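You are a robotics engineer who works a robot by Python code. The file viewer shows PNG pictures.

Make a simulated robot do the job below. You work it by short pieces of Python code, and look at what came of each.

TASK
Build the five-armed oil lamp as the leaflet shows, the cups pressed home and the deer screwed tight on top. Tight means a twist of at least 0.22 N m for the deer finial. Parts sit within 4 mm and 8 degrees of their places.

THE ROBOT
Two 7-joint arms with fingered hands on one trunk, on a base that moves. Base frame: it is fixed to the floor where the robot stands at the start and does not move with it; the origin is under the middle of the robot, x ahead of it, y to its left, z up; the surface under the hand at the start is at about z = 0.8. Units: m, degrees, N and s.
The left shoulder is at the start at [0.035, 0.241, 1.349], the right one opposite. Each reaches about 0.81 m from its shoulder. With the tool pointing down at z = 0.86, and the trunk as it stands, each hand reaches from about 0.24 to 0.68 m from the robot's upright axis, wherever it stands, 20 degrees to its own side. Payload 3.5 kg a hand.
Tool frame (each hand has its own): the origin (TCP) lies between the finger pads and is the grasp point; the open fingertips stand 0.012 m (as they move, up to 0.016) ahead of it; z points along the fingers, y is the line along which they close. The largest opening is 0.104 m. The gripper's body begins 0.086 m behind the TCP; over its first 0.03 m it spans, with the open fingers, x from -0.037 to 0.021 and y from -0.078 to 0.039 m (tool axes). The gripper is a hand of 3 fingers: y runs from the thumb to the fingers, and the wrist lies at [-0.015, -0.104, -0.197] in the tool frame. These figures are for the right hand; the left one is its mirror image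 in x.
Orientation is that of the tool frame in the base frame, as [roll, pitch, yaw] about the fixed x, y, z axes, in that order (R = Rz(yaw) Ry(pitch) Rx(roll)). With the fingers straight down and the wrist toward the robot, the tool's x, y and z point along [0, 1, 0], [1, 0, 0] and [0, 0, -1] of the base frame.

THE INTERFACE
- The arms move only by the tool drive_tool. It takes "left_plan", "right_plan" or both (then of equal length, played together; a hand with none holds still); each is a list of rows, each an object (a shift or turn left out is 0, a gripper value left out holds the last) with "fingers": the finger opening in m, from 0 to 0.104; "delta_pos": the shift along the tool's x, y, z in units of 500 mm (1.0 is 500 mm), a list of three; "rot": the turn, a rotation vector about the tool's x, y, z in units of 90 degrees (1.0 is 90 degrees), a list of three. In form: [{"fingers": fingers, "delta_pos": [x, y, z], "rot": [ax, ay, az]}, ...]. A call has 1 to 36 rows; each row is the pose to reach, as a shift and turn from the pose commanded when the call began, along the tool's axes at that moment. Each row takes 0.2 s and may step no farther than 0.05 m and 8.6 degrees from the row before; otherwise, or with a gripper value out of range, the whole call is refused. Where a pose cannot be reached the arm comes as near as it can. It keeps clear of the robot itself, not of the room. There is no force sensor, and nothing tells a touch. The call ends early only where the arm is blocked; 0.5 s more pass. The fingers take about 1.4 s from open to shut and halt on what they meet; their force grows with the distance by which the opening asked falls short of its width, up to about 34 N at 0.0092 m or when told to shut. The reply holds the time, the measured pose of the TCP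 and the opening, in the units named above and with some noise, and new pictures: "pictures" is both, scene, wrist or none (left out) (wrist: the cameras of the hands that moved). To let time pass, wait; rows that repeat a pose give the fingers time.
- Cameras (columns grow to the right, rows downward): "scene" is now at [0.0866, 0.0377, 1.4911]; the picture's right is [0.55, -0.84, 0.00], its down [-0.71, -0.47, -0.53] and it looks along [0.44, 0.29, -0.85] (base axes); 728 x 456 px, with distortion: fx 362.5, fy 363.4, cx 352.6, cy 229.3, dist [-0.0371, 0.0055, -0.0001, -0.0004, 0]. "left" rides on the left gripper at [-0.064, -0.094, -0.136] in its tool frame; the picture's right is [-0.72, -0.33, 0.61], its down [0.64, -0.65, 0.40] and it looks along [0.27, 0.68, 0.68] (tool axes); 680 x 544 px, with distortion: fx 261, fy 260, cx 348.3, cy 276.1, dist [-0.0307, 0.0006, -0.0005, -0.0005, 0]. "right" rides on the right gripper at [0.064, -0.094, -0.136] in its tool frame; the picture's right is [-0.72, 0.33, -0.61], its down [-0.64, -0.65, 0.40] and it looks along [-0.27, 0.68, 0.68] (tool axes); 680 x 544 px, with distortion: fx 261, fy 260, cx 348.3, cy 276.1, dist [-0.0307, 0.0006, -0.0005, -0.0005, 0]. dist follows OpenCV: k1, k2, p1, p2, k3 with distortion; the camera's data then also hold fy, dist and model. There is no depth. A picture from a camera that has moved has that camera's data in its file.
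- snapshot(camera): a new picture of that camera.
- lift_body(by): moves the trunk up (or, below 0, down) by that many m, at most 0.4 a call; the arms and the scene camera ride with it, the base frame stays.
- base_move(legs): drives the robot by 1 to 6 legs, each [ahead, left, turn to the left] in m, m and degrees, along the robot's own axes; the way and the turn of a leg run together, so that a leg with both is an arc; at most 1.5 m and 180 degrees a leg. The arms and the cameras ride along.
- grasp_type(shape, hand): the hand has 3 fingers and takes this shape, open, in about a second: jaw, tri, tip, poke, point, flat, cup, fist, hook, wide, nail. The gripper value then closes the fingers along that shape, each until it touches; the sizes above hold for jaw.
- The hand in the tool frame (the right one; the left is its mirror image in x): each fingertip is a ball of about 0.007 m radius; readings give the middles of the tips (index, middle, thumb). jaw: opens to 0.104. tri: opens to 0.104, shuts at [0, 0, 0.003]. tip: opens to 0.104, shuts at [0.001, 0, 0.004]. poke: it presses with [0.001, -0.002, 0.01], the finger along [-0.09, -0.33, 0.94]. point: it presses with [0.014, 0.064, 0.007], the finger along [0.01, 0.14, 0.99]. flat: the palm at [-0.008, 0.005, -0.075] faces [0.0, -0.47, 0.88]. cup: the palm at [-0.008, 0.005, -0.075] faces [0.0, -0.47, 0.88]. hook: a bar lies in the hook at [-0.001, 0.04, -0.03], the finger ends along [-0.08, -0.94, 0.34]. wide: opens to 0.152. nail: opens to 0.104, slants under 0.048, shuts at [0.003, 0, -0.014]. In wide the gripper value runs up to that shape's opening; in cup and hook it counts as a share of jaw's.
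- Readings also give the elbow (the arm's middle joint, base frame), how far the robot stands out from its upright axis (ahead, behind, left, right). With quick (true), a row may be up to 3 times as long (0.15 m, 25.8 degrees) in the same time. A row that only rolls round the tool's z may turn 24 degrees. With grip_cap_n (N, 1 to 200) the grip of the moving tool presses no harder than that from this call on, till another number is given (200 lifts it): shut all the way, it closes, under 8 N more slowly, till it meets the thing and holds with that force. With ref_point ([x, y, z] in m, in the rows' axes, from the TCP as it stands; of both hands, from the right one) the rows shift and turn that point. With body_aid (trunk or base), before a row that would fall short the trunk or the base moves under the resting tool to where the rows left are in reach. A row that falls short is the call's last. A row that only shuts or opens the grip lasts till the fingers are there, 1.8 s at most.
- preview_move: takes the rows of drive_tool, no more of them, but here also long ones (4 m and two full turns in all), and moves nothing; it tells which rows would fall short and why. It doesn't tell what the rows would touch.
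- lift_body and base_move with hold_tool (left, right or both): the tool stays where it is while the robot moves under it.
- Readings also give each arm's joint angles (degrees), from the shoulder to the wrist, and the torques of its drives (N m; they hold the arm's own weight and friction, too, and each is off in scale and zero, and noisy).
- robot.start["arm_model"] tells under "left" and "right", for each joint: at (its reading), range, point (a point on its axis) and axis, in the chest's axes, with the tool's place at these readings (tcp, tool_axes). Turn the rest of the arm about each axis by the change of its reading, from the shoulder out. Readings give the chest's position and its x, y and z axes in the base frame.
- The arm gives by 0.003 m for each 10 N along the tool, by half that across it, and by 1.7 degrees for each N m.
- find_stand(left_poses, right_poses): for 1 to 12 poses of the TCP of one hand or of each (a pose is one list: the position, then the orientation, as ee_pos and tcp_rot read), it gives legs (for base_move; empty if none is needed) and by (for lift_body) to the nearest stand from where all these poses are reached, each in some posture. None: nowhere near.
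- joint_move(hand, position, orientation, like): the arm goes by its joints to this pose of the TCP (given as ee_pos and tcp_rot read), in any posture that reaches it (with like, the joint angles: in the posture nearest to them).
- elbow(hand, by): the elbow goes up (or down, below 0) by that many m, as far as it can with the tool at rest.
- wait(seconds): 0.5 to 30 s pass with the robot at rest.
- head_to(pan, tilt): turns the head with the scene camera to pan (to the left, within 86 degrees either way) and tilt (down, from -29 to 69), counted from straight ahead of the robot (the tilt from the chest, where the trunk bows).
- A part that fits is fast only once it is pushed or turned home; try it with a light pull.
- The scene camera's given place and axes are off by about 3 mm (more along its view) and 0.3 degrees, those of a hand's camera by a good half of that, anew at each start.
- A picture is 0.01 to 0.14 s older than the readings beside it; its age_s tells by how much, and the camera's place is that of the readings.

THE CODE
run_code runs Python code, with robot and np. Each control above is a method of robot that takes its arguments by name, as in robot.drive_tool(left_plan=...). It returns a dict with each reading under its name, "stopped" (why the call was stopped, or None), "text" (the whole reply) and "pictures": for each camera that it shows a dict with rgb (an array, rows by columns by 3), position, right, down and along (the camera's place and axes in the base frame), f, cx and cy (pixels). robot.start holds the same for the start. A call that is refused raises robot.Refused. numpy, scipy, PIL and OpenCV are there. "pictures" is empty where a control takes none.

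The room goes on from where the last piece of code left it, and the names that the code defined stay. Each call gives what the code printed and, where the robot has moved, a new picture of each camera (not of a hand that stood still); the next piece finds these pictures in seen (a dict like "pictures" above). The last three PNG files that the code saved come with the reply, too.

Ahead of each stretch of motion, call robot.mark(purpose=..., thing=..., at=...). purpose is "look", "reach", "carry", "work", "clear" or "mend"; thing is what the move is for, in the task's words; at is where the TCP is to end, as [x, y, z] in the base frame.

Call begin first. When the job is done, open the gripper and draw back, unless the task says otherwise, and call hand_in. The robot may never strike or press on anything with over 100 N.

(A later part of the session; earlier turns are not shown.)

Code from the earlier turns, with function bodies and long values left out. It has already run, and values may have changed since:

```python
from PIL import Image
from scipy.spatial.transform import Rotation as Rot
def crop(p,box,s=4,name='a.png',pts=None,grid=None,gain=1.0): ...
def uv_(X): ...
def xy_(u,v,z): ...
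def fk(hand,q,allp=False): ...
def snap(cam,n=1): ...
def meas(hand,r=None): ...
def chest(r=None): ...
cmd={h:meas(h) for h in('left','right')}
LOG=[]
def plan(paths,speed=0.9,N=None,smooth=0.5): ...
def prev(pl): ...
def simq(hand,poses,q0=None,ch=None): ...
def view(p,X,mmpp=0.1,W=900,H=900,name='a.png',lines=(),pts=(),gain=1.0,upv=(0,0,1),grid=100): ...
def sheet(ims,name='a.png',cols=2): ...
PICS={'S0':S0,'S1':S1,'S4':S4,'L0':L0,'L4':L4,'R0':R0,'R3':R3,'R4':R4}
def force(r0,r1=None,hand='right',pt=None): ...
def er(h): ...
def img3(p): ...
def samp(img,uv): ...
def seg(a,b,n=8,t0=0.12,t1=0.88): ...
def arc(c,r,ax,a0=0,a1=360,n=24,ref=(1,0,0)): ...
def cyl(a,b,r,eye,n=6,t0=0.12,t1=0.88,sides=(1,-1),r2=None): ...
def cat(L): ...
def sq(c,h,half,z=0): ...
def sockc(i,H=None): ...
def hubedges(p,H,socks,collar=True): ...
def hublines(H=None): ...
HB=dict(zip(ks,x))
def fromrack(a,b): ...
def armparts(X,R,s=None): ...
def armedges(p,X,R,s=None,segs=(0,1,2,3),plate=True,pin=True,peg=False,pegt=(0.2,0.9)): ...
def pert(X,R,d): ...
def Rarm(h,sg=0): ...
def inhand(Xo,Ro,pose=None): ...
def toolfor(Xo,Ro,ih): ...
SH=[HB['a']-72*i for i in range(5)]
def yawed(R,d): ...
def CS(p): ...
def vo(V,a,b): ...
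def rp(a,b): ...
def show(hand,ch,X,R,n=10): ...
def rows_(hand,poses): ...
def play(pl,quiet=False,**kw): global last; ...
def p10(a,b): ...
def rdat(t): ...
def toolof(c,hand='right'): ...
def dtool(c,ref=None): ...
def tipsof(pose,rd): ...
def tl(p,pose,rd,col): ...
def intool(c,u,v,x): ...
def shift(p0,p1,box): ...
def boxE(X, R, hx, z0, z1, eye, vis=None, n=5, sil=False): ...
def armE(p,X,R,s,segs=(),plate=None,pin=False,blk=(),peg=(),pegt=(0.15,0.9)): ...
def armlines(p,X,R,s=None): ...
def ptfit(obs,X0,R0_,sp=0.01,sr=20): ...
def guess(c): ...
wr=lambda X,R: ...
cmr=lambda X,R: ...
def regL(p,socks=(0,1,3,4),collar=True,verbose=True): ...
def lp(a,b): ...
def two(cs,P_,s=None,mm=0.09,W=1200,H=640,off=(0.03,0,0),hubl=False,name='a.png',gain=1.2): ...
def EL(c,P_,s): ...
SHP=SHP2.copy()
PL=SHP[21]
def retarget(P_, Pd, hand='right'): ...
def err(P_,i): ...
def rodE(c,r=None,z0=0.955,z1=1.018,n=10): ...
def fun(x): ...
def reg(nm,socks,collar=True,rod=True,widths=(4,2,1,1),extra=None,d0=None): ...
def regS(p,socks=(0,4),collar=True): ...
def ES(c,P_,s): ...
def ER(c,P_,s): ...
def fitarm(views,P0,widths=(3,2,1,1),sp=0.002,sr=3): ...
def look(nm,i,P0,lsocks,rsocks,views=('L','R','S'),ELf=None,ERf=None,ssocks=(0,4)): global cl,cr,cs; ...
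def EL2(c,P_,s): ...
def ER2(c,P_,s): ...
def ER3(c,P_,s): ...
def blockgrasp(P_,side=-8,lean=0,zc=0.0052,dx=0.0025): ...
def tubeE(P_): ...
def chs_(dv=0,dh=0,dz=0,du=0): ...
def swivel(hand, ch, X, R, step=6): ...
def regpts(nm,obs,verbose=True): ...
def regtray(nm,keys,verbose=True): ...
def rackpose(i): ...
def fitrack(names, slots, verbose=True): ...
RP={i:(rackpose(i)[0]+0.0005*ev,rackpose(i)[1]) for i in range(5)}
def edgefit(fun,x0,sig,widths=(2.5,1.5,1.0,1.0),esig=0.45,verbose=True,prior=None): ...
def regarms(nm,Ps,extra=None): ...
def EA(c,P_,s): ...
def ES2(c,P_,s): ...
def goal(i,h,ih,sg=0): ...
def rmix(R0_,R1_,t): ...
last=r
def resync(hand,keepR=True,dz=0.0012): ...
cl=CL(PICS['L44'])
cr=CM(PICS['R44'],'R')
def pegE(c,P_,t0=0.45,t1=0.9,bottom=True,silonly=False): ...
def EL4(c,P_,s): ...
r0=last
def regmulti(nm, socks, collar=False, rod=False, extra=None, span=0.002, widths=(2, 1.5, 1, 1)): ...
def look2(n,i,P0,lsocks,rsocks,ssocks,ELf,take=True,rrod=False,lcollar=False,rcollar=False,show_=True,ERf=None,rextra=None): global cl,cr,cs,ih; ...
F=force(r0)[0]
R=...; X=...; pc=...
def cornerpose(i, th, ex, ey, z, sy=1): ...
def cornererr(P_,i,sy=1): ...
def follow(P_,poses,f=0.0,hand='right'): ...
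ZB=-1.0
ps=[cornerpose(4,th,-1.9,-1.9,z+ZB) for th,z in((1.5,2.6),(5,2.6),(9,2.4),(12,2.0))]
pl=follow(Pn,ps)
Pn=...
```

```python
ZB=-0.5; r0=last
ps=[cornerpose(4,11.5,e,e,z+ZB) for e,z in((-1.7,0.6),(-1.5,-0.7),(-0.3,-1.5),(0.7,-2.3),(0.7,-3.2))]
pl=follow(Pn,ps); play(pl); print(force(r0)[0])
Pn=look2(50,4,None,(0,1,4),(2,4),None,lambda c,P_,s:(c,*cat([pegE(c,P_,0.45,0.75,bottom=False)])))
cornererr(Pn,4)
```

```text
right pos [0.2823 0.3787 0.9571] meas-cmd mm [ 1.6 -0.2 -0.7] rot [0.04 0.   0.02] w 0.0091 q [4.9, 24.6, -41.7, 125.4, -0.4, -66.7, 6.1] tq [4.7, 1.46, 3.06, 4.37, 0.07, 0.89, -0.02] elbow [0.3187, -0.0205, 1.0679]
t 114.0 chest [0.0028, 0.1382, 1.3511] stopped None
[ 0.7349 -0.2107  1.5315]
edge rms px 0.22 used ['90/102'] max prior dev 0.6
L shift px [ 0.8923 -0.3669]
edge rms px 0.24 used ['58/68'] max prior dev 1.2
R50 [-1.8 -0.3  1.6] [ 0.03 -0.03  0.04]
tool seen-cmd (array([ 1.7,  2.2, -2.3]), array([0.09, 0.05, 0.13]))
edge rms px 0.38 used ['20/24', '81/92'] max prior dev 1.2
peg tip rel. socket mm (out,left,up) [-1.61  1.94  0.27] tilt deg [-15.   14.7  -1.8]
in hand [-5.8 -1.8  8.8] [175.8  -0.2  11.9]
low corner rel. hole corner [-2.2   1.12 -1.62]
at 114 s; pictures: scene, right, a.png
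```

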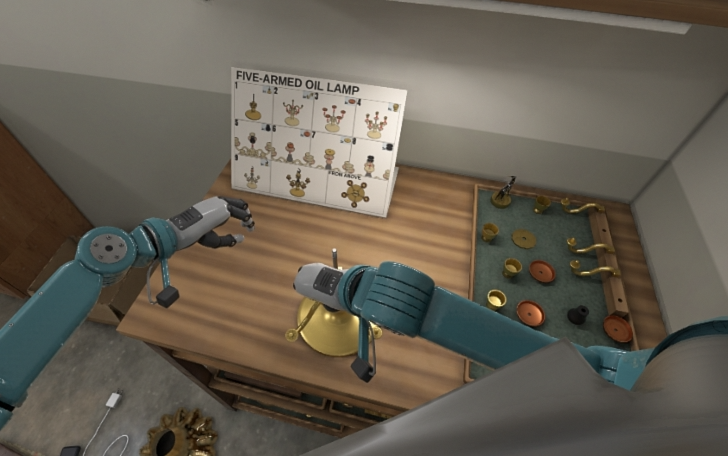

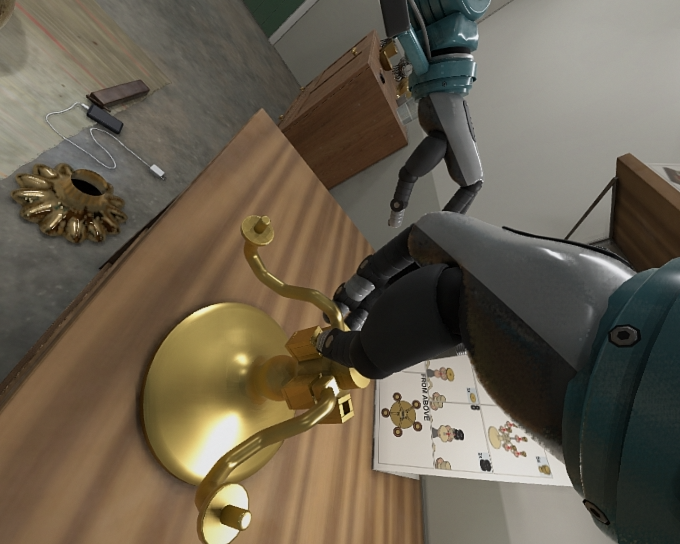

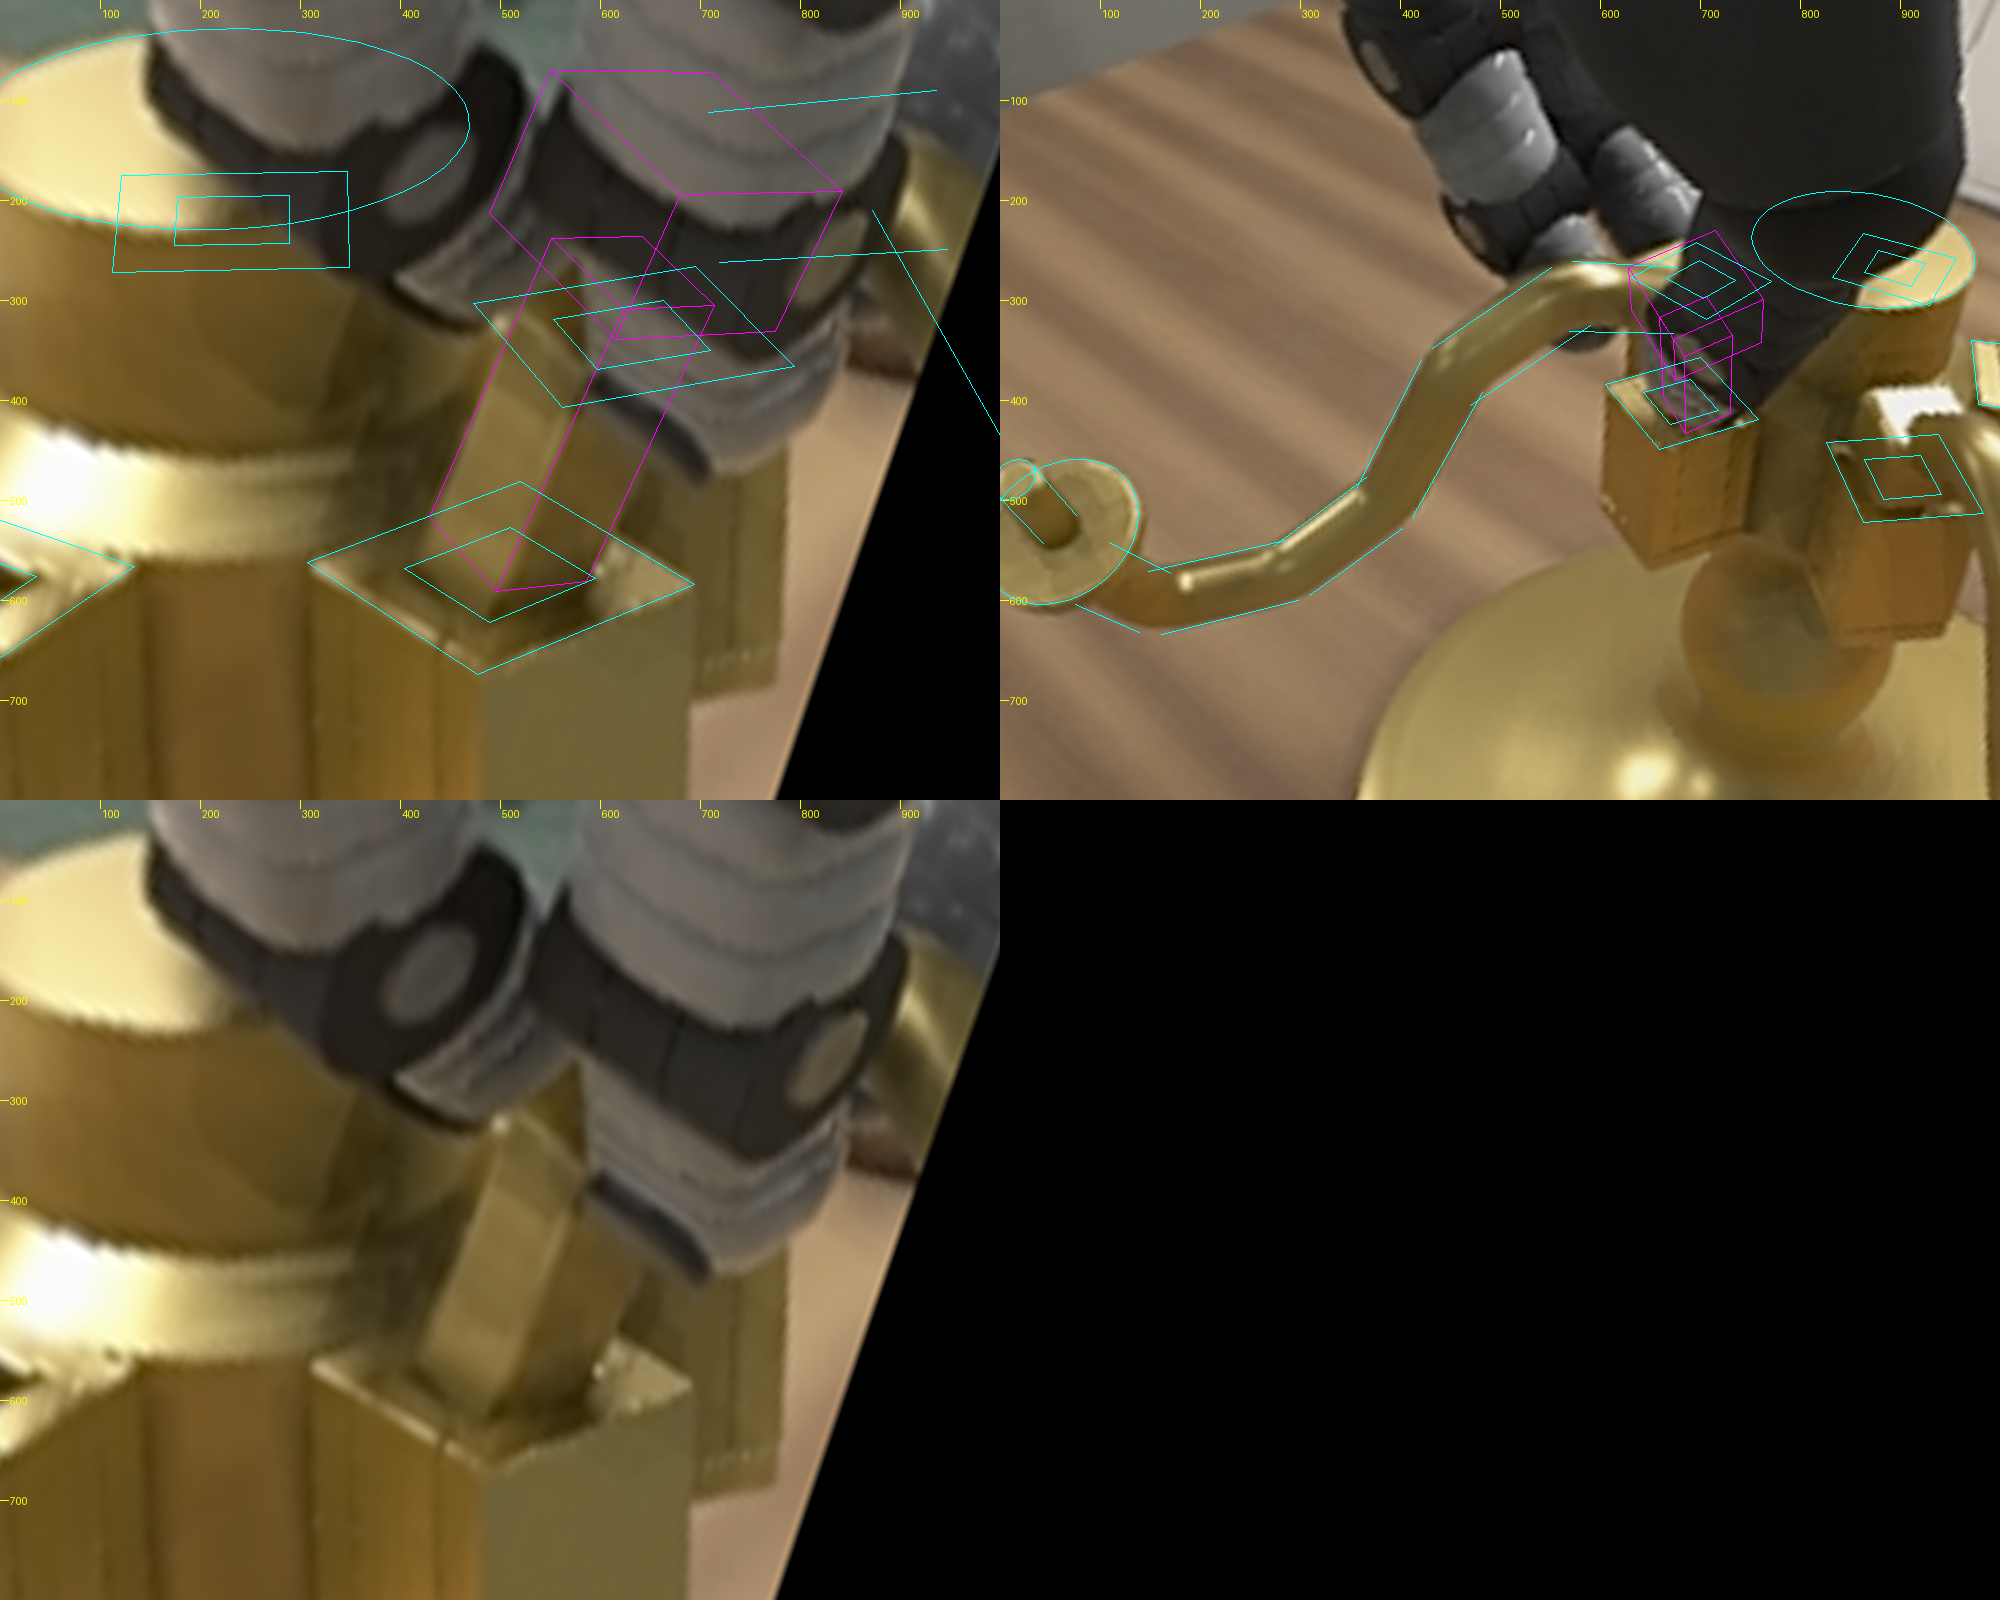

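```python
ih49=(np.array([-5.2,0.3,11.5])/1000,Rot.from_euler('xyz',[179,3,9.8],degrees=True).as_matrix())
T=toolof(cr); P0=(T[0]+T[1]@ih49[0],T[1]@ih49[1]); err(P0,4); cornererr(P0,4)
ELp=lambda c,P_,s:(c,*cat([pegE(c,P_,0.45,0.75,bottom=False)]))
Pn=fitarm([(cl,ELp),(cr,EA)],P0,sp=0.0003); err(Pn,4); cornererr(Pn,4)
ih=inhand(*Pn,pose=T); print('in hand',(ih[0]*1000).round(1),Rot.from_matrix(ih[1]).as_euler('xyz',degrees=True).round(1))
sheet([view(cl,sockc(4)+[0,0,0.012],0.06,1000,800,None,gain=1.2,lines=armlines(cl,*Pn)+hublines())['im'],view(cr,sockc(4)+[0,0,0.01]+0.03*er(SH[4]),0.14,1000,800,None,gain=1.2,lines=armlines(cr,*Pn)+hublines())['im']])
```

```text
peg tip rel. socket mm (out,left,up) [-0.17  0.6  -2.75] tilt deg [-11.5  11.5   0.2]
low corner rel. hole corner [-0.78  0.01 -4.22]
edge rms px 0.35 used ['24/24', '66/92'] max prior dev 1.0
peg tip rel. socket mm (out,left,up) [-0.55  0.04 -2.4 ] tilt deg [-13.2  11.9   0.8]
low corner rel. hole corner [-1.23 -0.55 -4.  ]
in hand [-5.5  0.2 11.4] [177.3   2.7   9.3]
at 114 s; pictures: a.png
```

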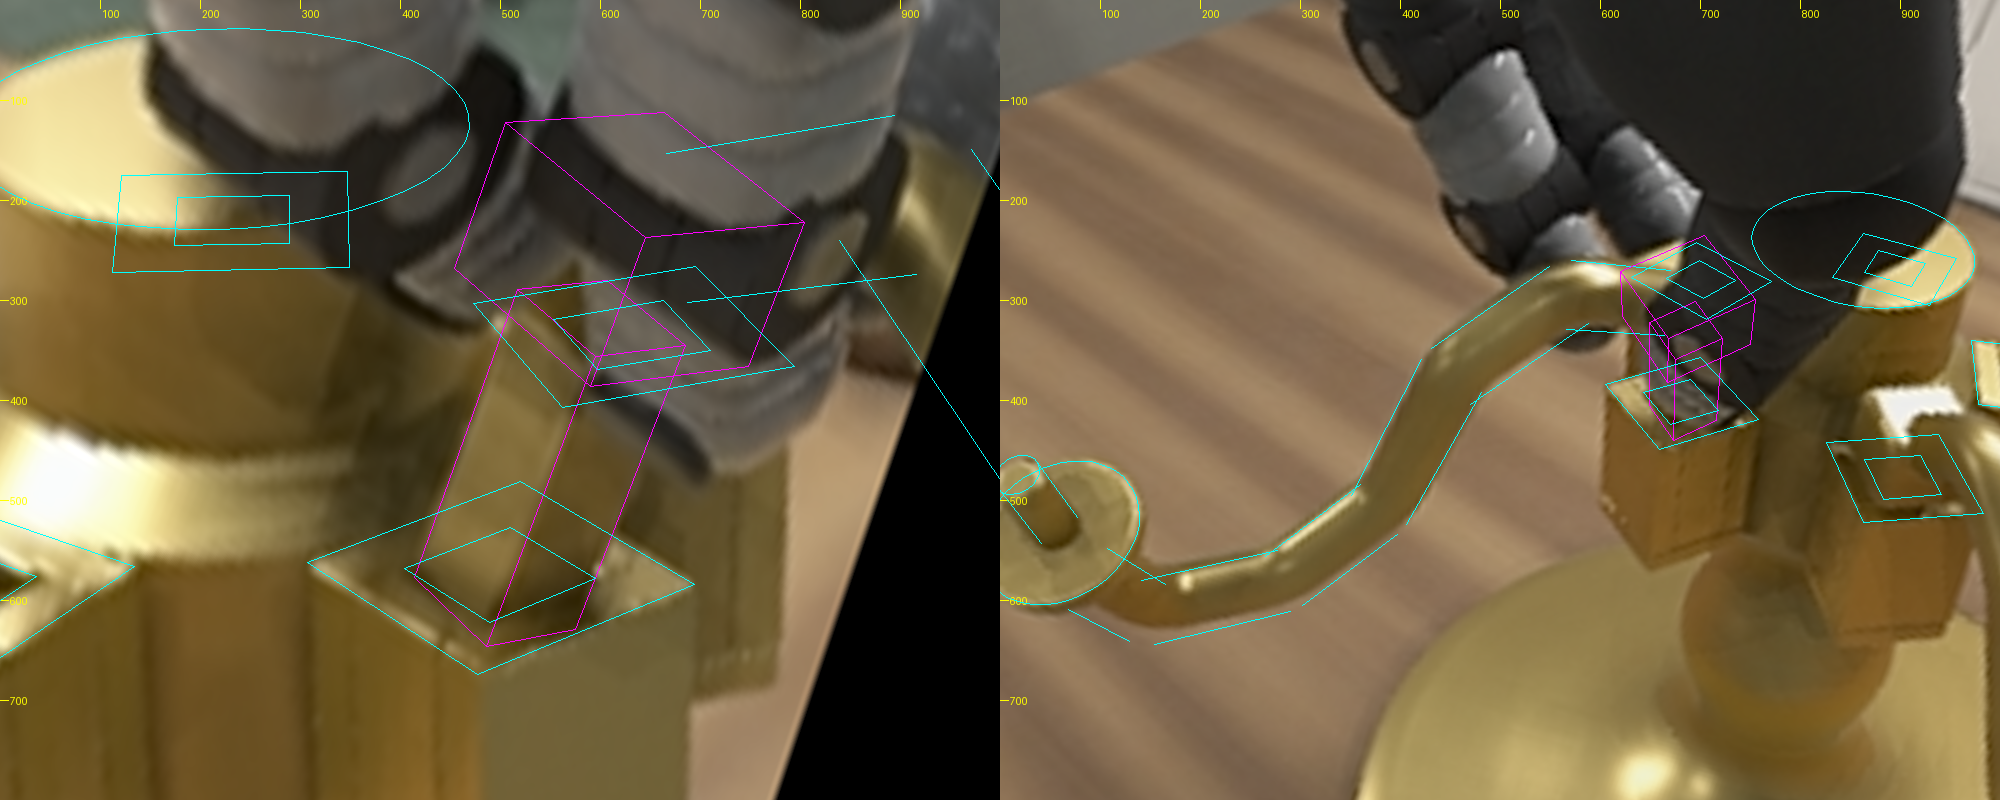

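```python
Pm=((Pn[0]+P0[0])/2,rmix(Pn[1],P0[1],0.5))
ps=[cornerpose(4,th,e,e,z) for th,e,z in((10,0.1,-4.2),(7,-0.1,-4.6),(4,-0.25,-5.4),(1.5,-0.4,-7),(0.5,-0.47,-9.5),(0.5,-0.47,-12.5),(0.5,-0.47,-15))]
pl=follow(Pm,ps); play(pl); print(force(r0)[0])
def look3(n,i,lsocks,rsocks,ssocks,ELf=None,**kw):
    return look2(n,i,None,lsocks,rsocks,ssocks,ELf,**kw)
Pn=look3(51,4,(0,1),(2,),(2,),lambda c,P_,s:(c,*armE(c,*P_,s,segs=[(4,0.1,0.9,(1,-1))])))
Image.fromarray(PICS['L51']['rgb']).crop((400,0,680,300)).resize((1120,1200),Image.BICUBIC).save('b.png')
```

```text
right pos [0.2886 0.386  0.9488] meas-cmd mm [ 1.   0.1 -0. ] rot [-0.18 -0.09  0.1 ] w 0.0091 q [13.4, 22.3, -36.7, 117.5, 20.6, -76.4, 3.9] tq [6.34, 1.08, 3.46, 4.24, 0.05, 1.02, -0.07] elbow [0.3362, 0.0203, 1.0729]
t 115.7 chest [0.0028, 0.138, 1.3511] stopped None
[ 0.7286 -0.2651  0.3989]
edge rms px 0.24 used ['68/68'] max prior dev 0.5
L shift px [ 0.8696 -0.345 ]
edge rms px 0.18 used ['34/34'] max prior dev 0.7
R51 [-0.2 -0.7  1.1] [ 0.02 -0.01  0.01]
tool seen-cmd (array([ 0.5,  1.7, -2.2]), array([-0.14, -0.1 ,  0.02]))
edge rms px 0.41 used ['27/34'] max prior dev 0.4
S51 [-0.1 -0.5 -0. ] [ 0.04 -0.01  0.  ]
edge rms px 0.37 used ['5/12', '75/92', '62/68'] max prior dev 0.7
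peg tip rel. socket mm (out,left,up) [ -1.    -0.11 -14.  ] tilt deg [-1.2  2.9 -2. ]
in hand [-5.9 -0.  11.4] [177.3   0.7  11.6]
at 116 s; pictures: scene, right, a.png, b.png
```

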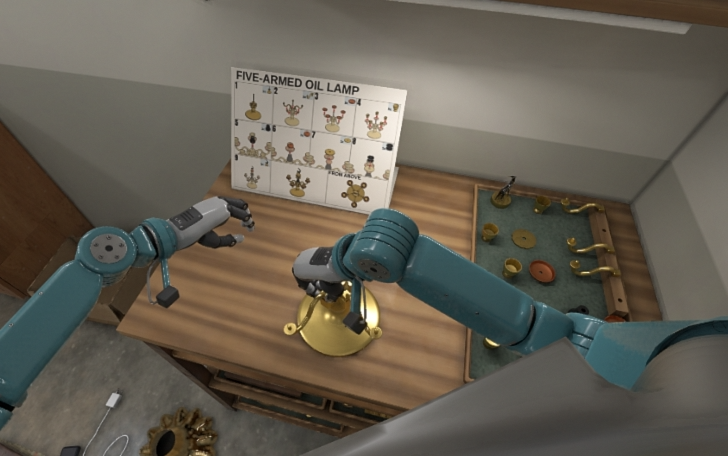

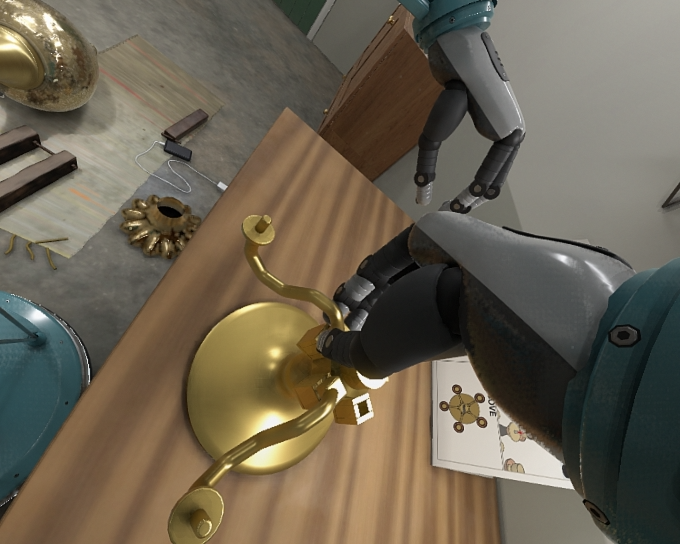

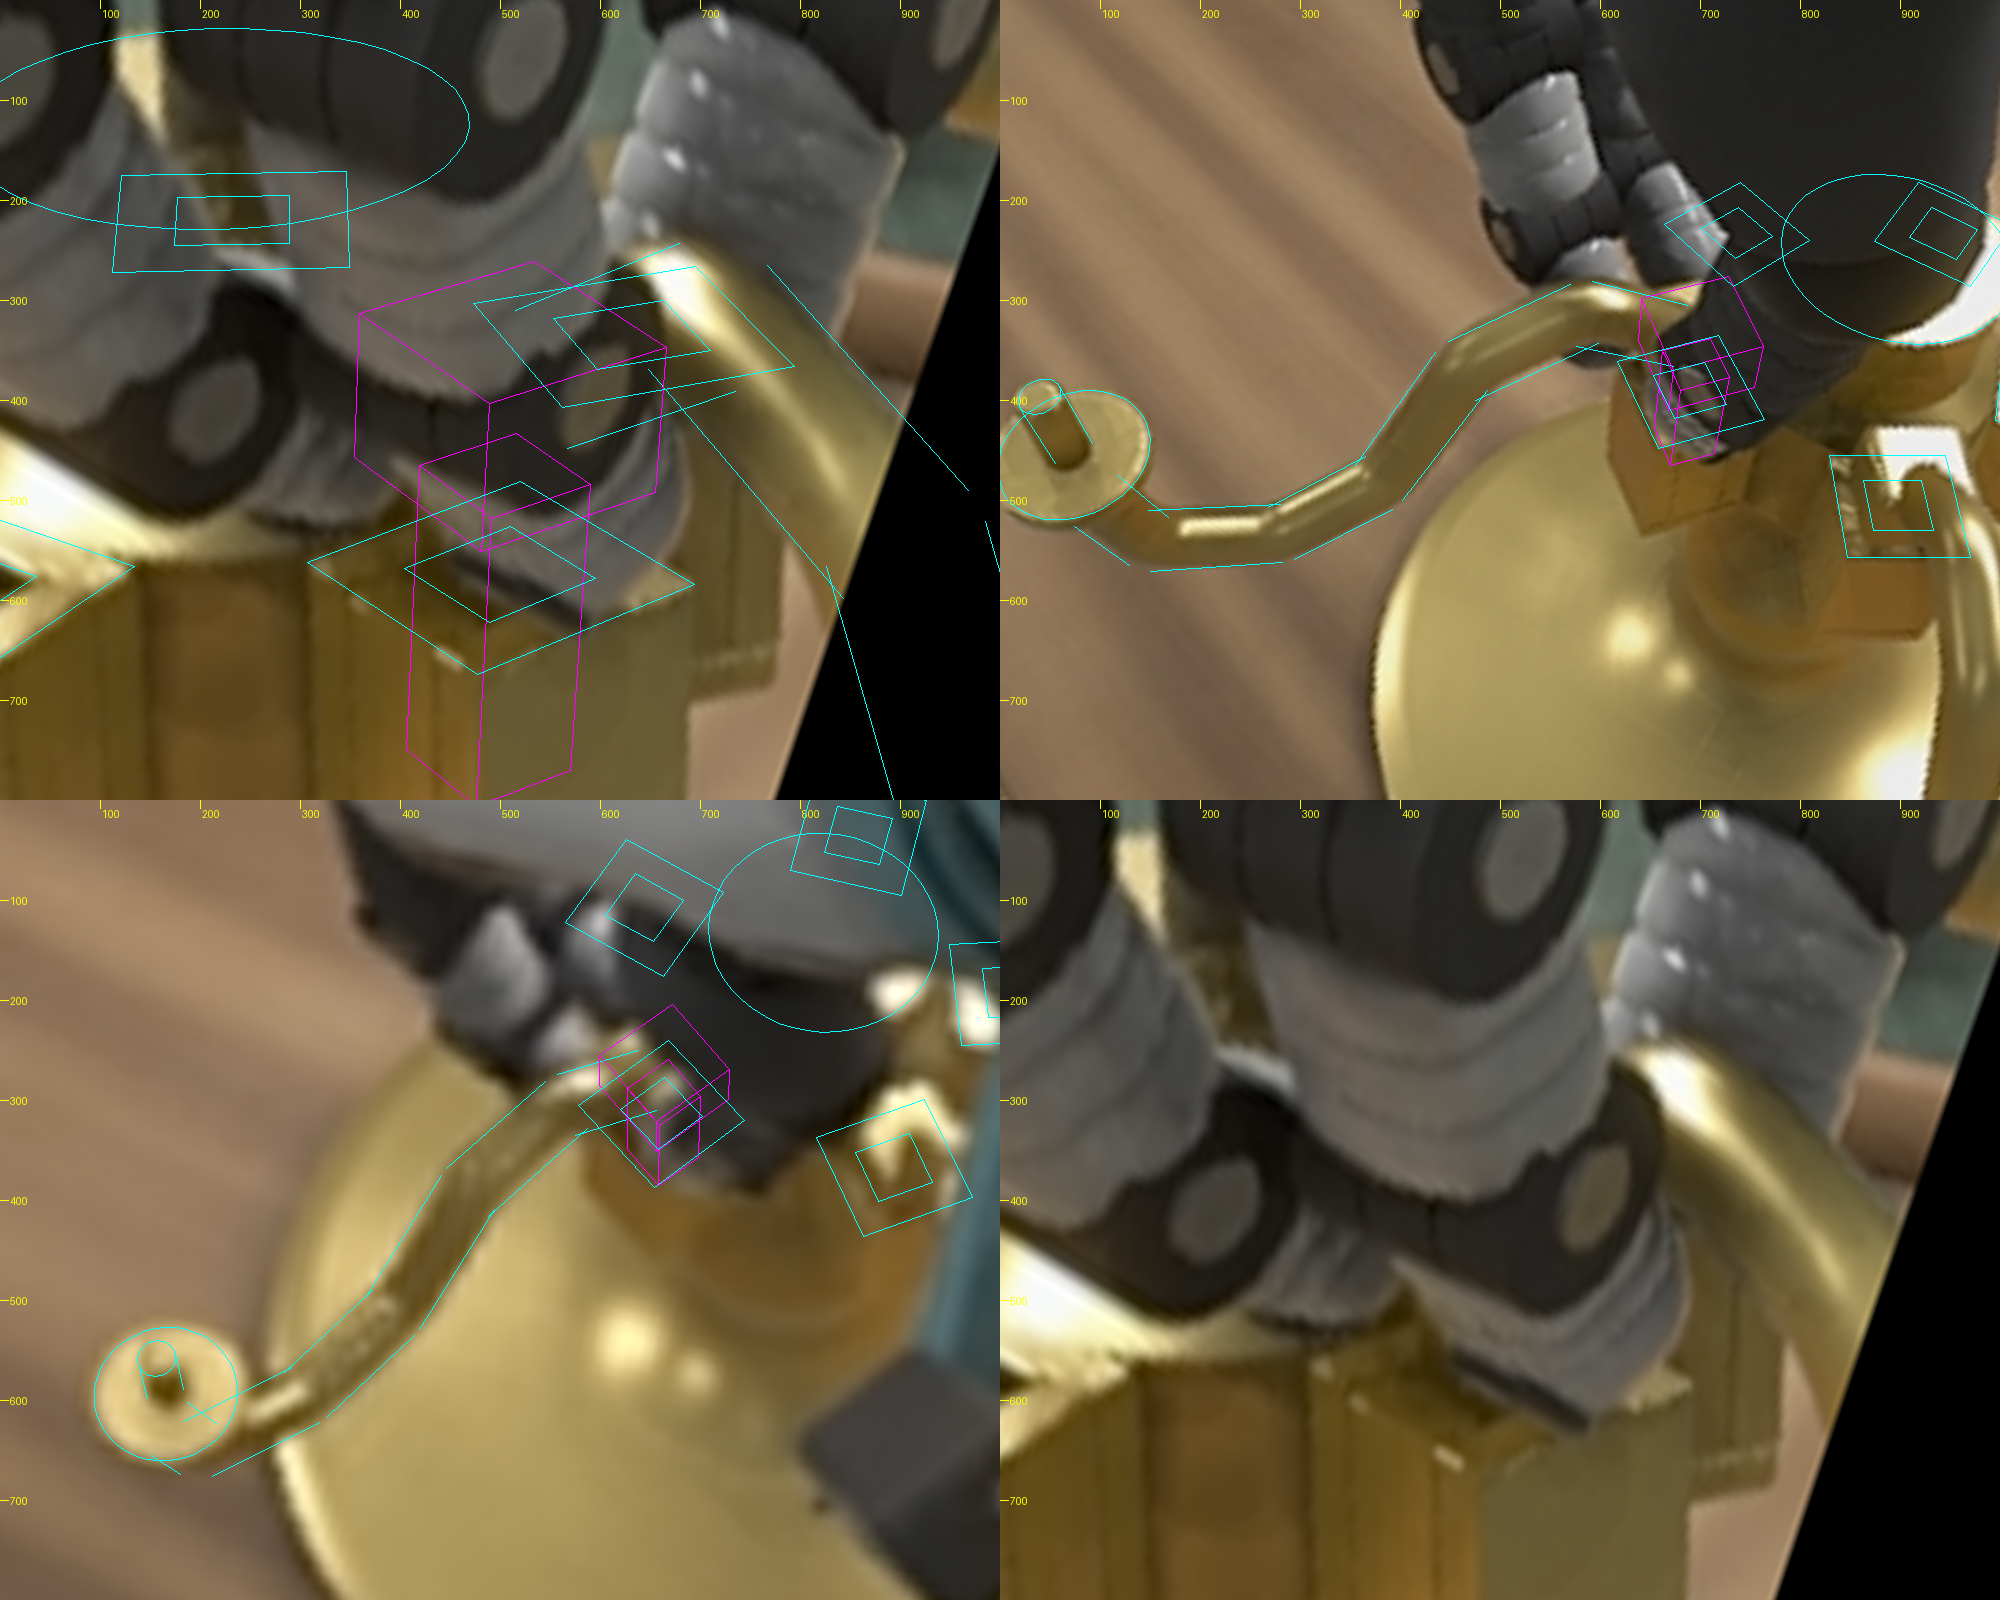

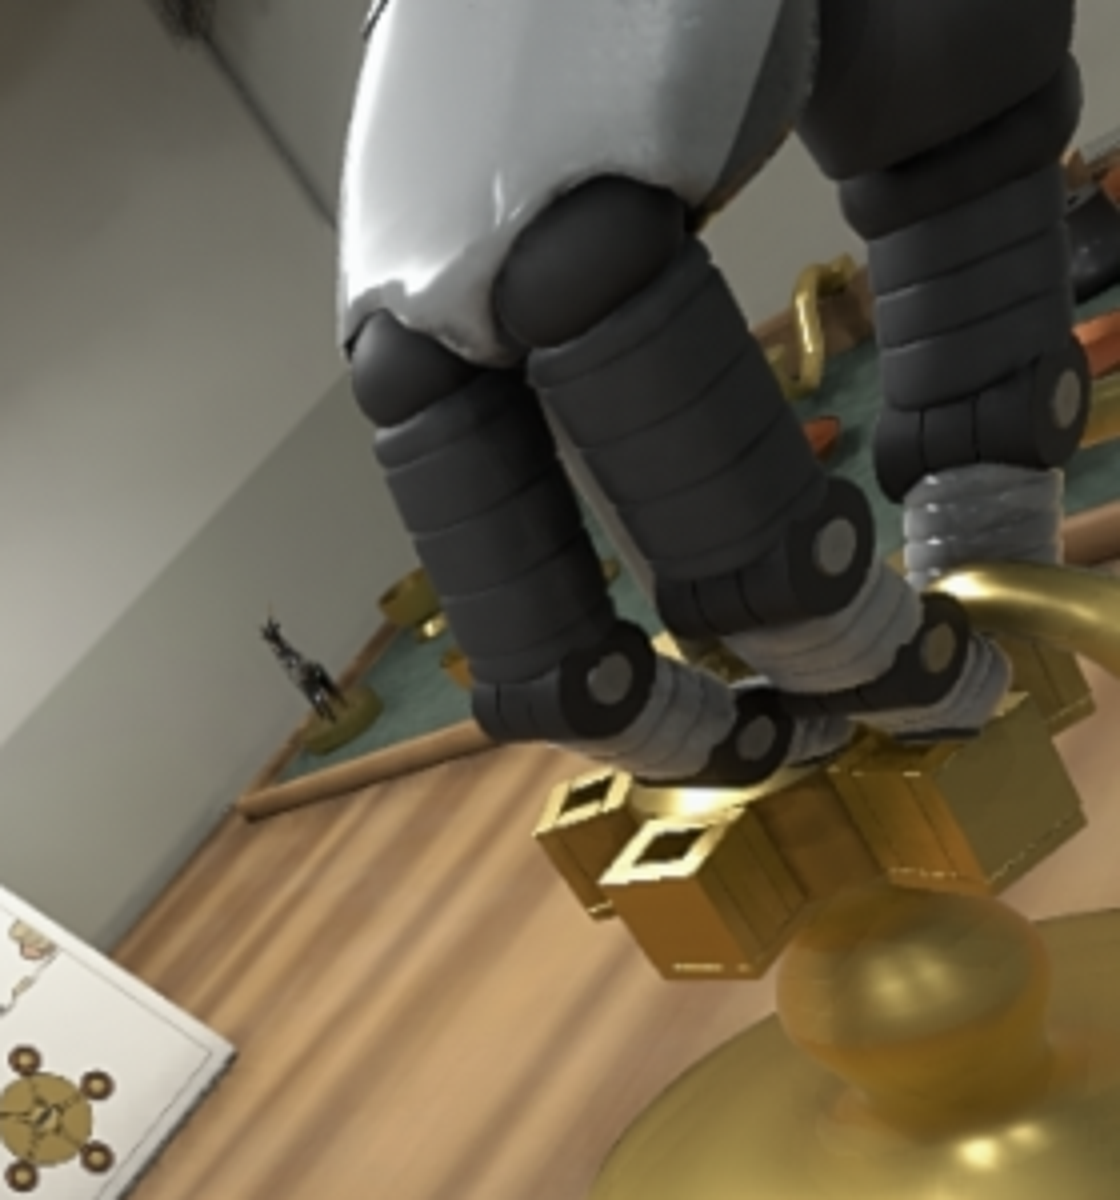

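```python
robot.mark(purpose='work',thing='second lamp arm',at=(cmd['right'][0]+[0,0,-0.008]).tolist())
r1=last; X,R=cmd['right']
play(plan({'right':[(X+[0,0,-0.008],R,0)]},N=3)); print(force(r1)[0])
Pn=look3(52,4,(0,1),(2,),(2,),lambda c,P_,s:(c,*armE(c,*P_,s,segs=[(4,0.1,0.9,(1,-1))])))
```

```text
right pos [0.2874 0.3859 0.9422] meas-cmd mm [-0.2  0.   1.4] rot [ 0.02 -0.07  0.01] w 0.0092 q [13.0, 22.3, -37.0, 116.5, 20.2, -75.0, 3.6] tq [5.52, 0.98, 2.94, 3.41, 0.12, 1.0, -0.06] elbow [0.3349, 0.0171, 1.0744]
t 116.6 chest [0.0028, 0.1377, 1.3512] stopped None
[ 0.4887 -1.3468  3.1259]
edge rms px 0.26 used ['62/68'] max prior dev 0.4
L shift px [0.769  0.0006]
edge rms px 0.19 used ['34/34'] max prior dev 1.0
R52 [-1.3 -1.6  1.5] [ 0.05 -0.03  0.02]
tool seen-cmd (array([ 0.3,  1.6, -0.1]), array([ 0.12, -0.07,  0.14]))
edge rms px 0.29 used ['23/34'] max prior dev 0.4
S52 [-0.6  0.4 -0.1] [-0.03 -0.04  0.  ]
edge rms px 0.33 used ['6/12', '73/92', '66/68'] max prior dev 0.2
peg tip rel. socket mm (out,left,up) [ -0.81  -0.05 -20.05] tilt deg [-0.9  3.  -1.8]
in hand [-5.9  0.  11.5] [177.9   0.5  11.4]
at 117 s; pictures: scene, right, a.png
```

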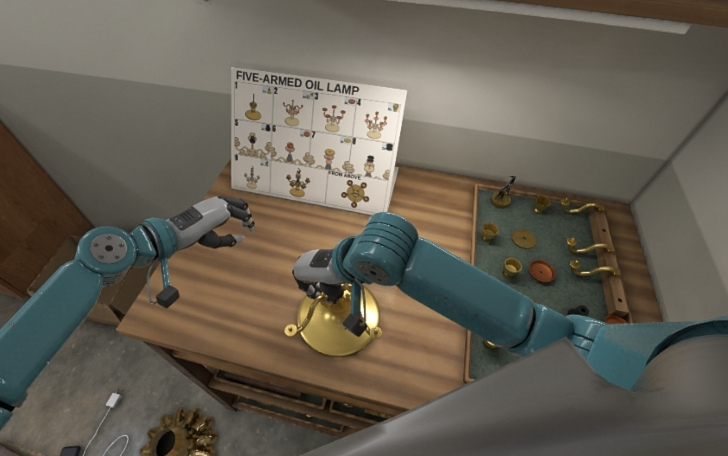

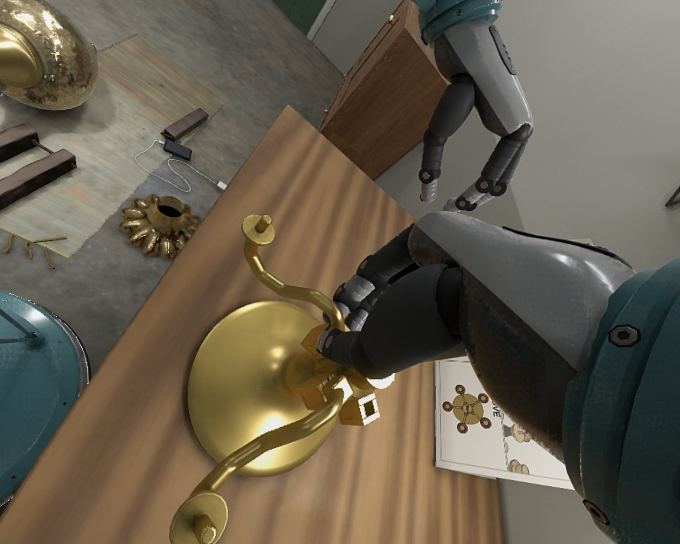

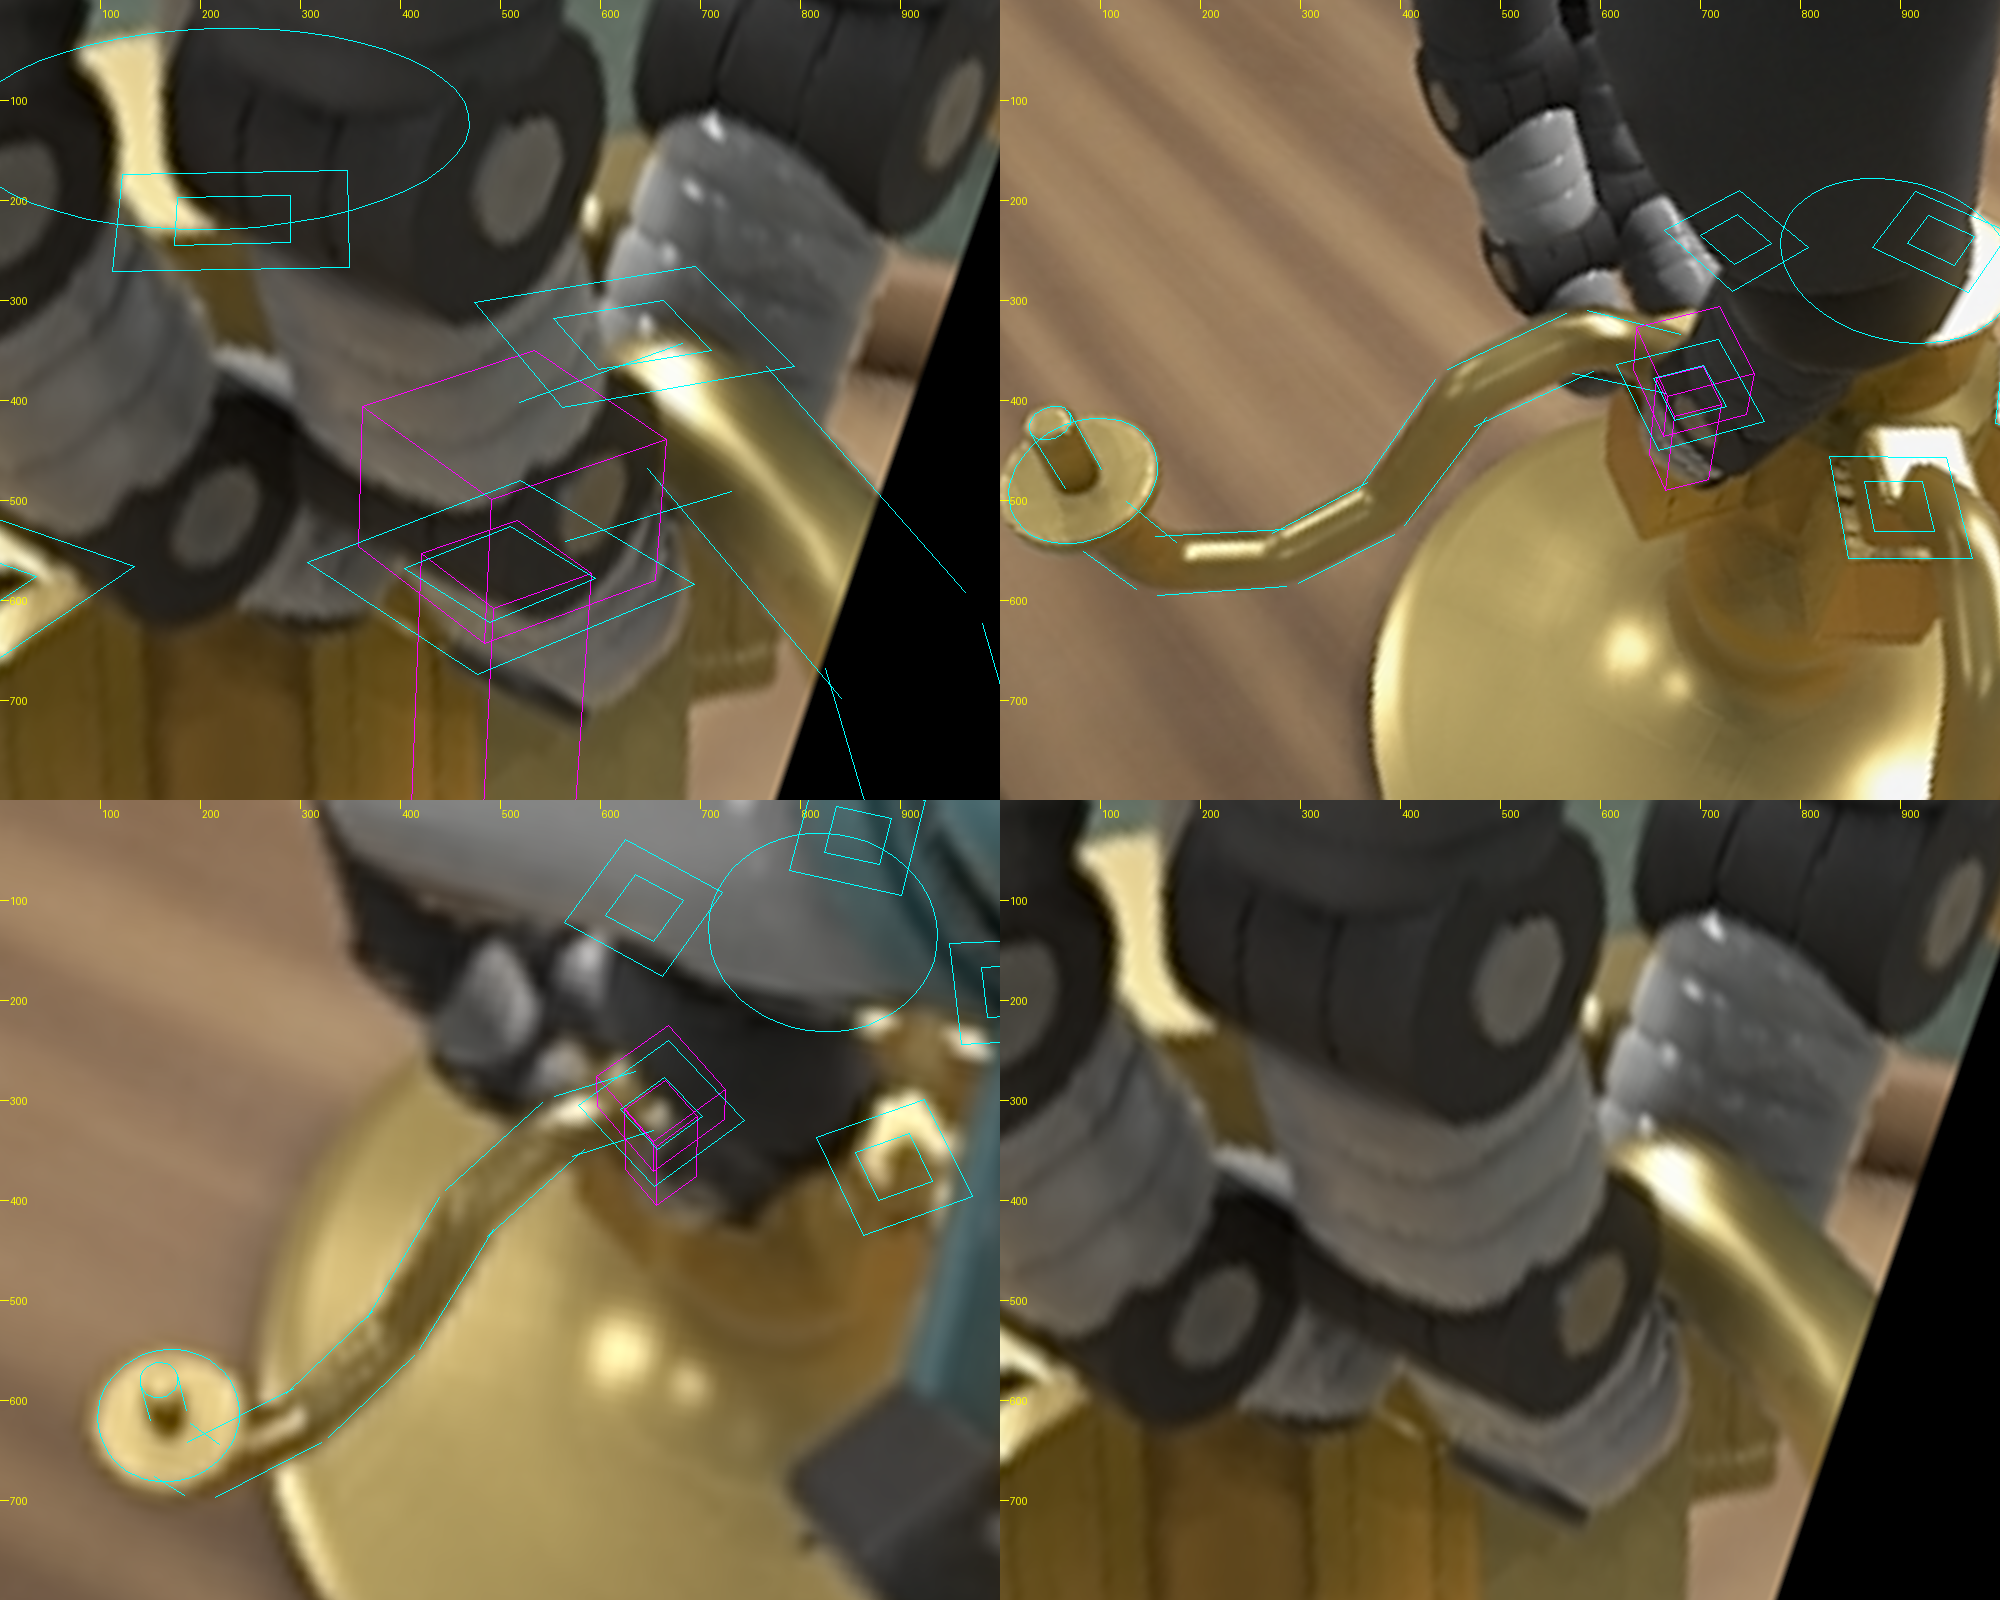

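```python
X,R=cmd['right']
RP[4]=(xy_(0.8292,-0.2990,0.8380),Rarm(109,4.5))
XG,RG=blockgrasp(RP[4],side=-5.5,lean=4,zc=0.007)
chlow=(np.array([0.0215,0.1648,1.2007]),chest(LOG[44][1])[1]); print(LOG[44][1]['chest position'])
print('slot4 low',show('right',chlow,XG,RG,20))
robot.mark(purpose='clear',thing='second lamp arm',at=(X+[0,0,0.12]).tolist())
play({'right':[(X+[0,0,0.0015],R,0.008),(X+[0,0,0.0015],R,0.02),(X+[0,0,0.0015],R,0.022)]},quiet=True); print(last['right_width'])
X,R=cmd['right']; o=er(SH[4])
wps=[(X+[0,0,0.03]+0.002*o,R,0.022),(X+[0,0,0.125]+0.012*o,R,0.024),(np.array([0.38,0.36,1.10]),rmix(R,RG,0.25),0.026),(np.array([0.60,0.19,1.09]),rmix(R,RG,0.7),0.026),(np.array([0.815,-0.025,1.06]),RG,0.026)]
pl=plan({'right':wps},speed=0.9,smooth=0.4); r=prev(pl)
for (q,e,el),p in list(zip(simq('right',pl['right']),pl['right']))[::2]: print(p[0],q.round(0),e,uv_(el))
PICS['L53']=snap('left',4); crop(PICS['L53'],(480,60,680,280),5,'a.png')
```

```text
[0.0028, 0.1381, 1.3511]
slot4 low ('0.562', [[24, 53, 28, 42, 33, -50, -21], [19, 61, 9, 42, 49, -45, -12], [21, 57, 20, 42, 40, -48, -17]])
0.0232
21 rows; every row is in reach
right fingertips at the last pose, as now bent (base frame): [[0.83, -0.014, 1.056], [0.836, -0.03, 1.059], [0.798, -0.031, 1.057]]
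[0.2868 0.386  0.9531] [ 14.  22. -37. 118.  21. -77.   4.] 0 [ 0.325  -0.0871  1.0745]
[0.2803 0.3865 1.0239] [ 20.  20. -35. 127.  24. -92.   8.] 0 [ 0.3449 -0.0605  1.0821]
[0.3243 0.3743 1.0825] [  26.   21.  -28.  132.   26. -104.   13.] 0 [ 0.3711 -0.0502  1.0976]
[0.4016 0.3429 1.0988] [  25.   27.  -18.  133.   27. -106.   16.] 0 [ 0.3838 -0.084   1.1083]
[0.47   0.2905 1.0959] [  17.   35.   -5.  133.   29. -103.   16.] 0 [ 0.3749 -0.1396  1.1152]
[0.5382 0.2378 1.0928] [  9.  40.   8. 130.  30. -98.  16.] 0 [ 0.3609 -0.1816  1.1246]
[0.6053 0.1839 1.0889] [  3.  42.  19. 123.  30. -93.  14.] 0 [ 0.3492 -0.2073  1.1329]
[0.6664 0.1236 1.0807] [ -2.  44.  29. 113.  32. -86.   8.] 0 [ 0.3391 -0.2262  1.1407]
[0.727  0.063  1.0723] [ -3.  46.  36. 100.  33. -79.   3.] 0 [ 0.3426 -0.2363  1.1519]
[0.7877 0.0023 1.0638] [  1.  50.  38.  83.  33. -71.  -3.] 0 [ 0.3605 -0.2417  1.1712]
[ 0.815 -0.025  1.06 ] [  4.  53.  37.  73.  34. -66.  -5.] 0 [ 0.3737 -0.2424  1.1843]
at 118 s; pictures: scene, right, a.png
```

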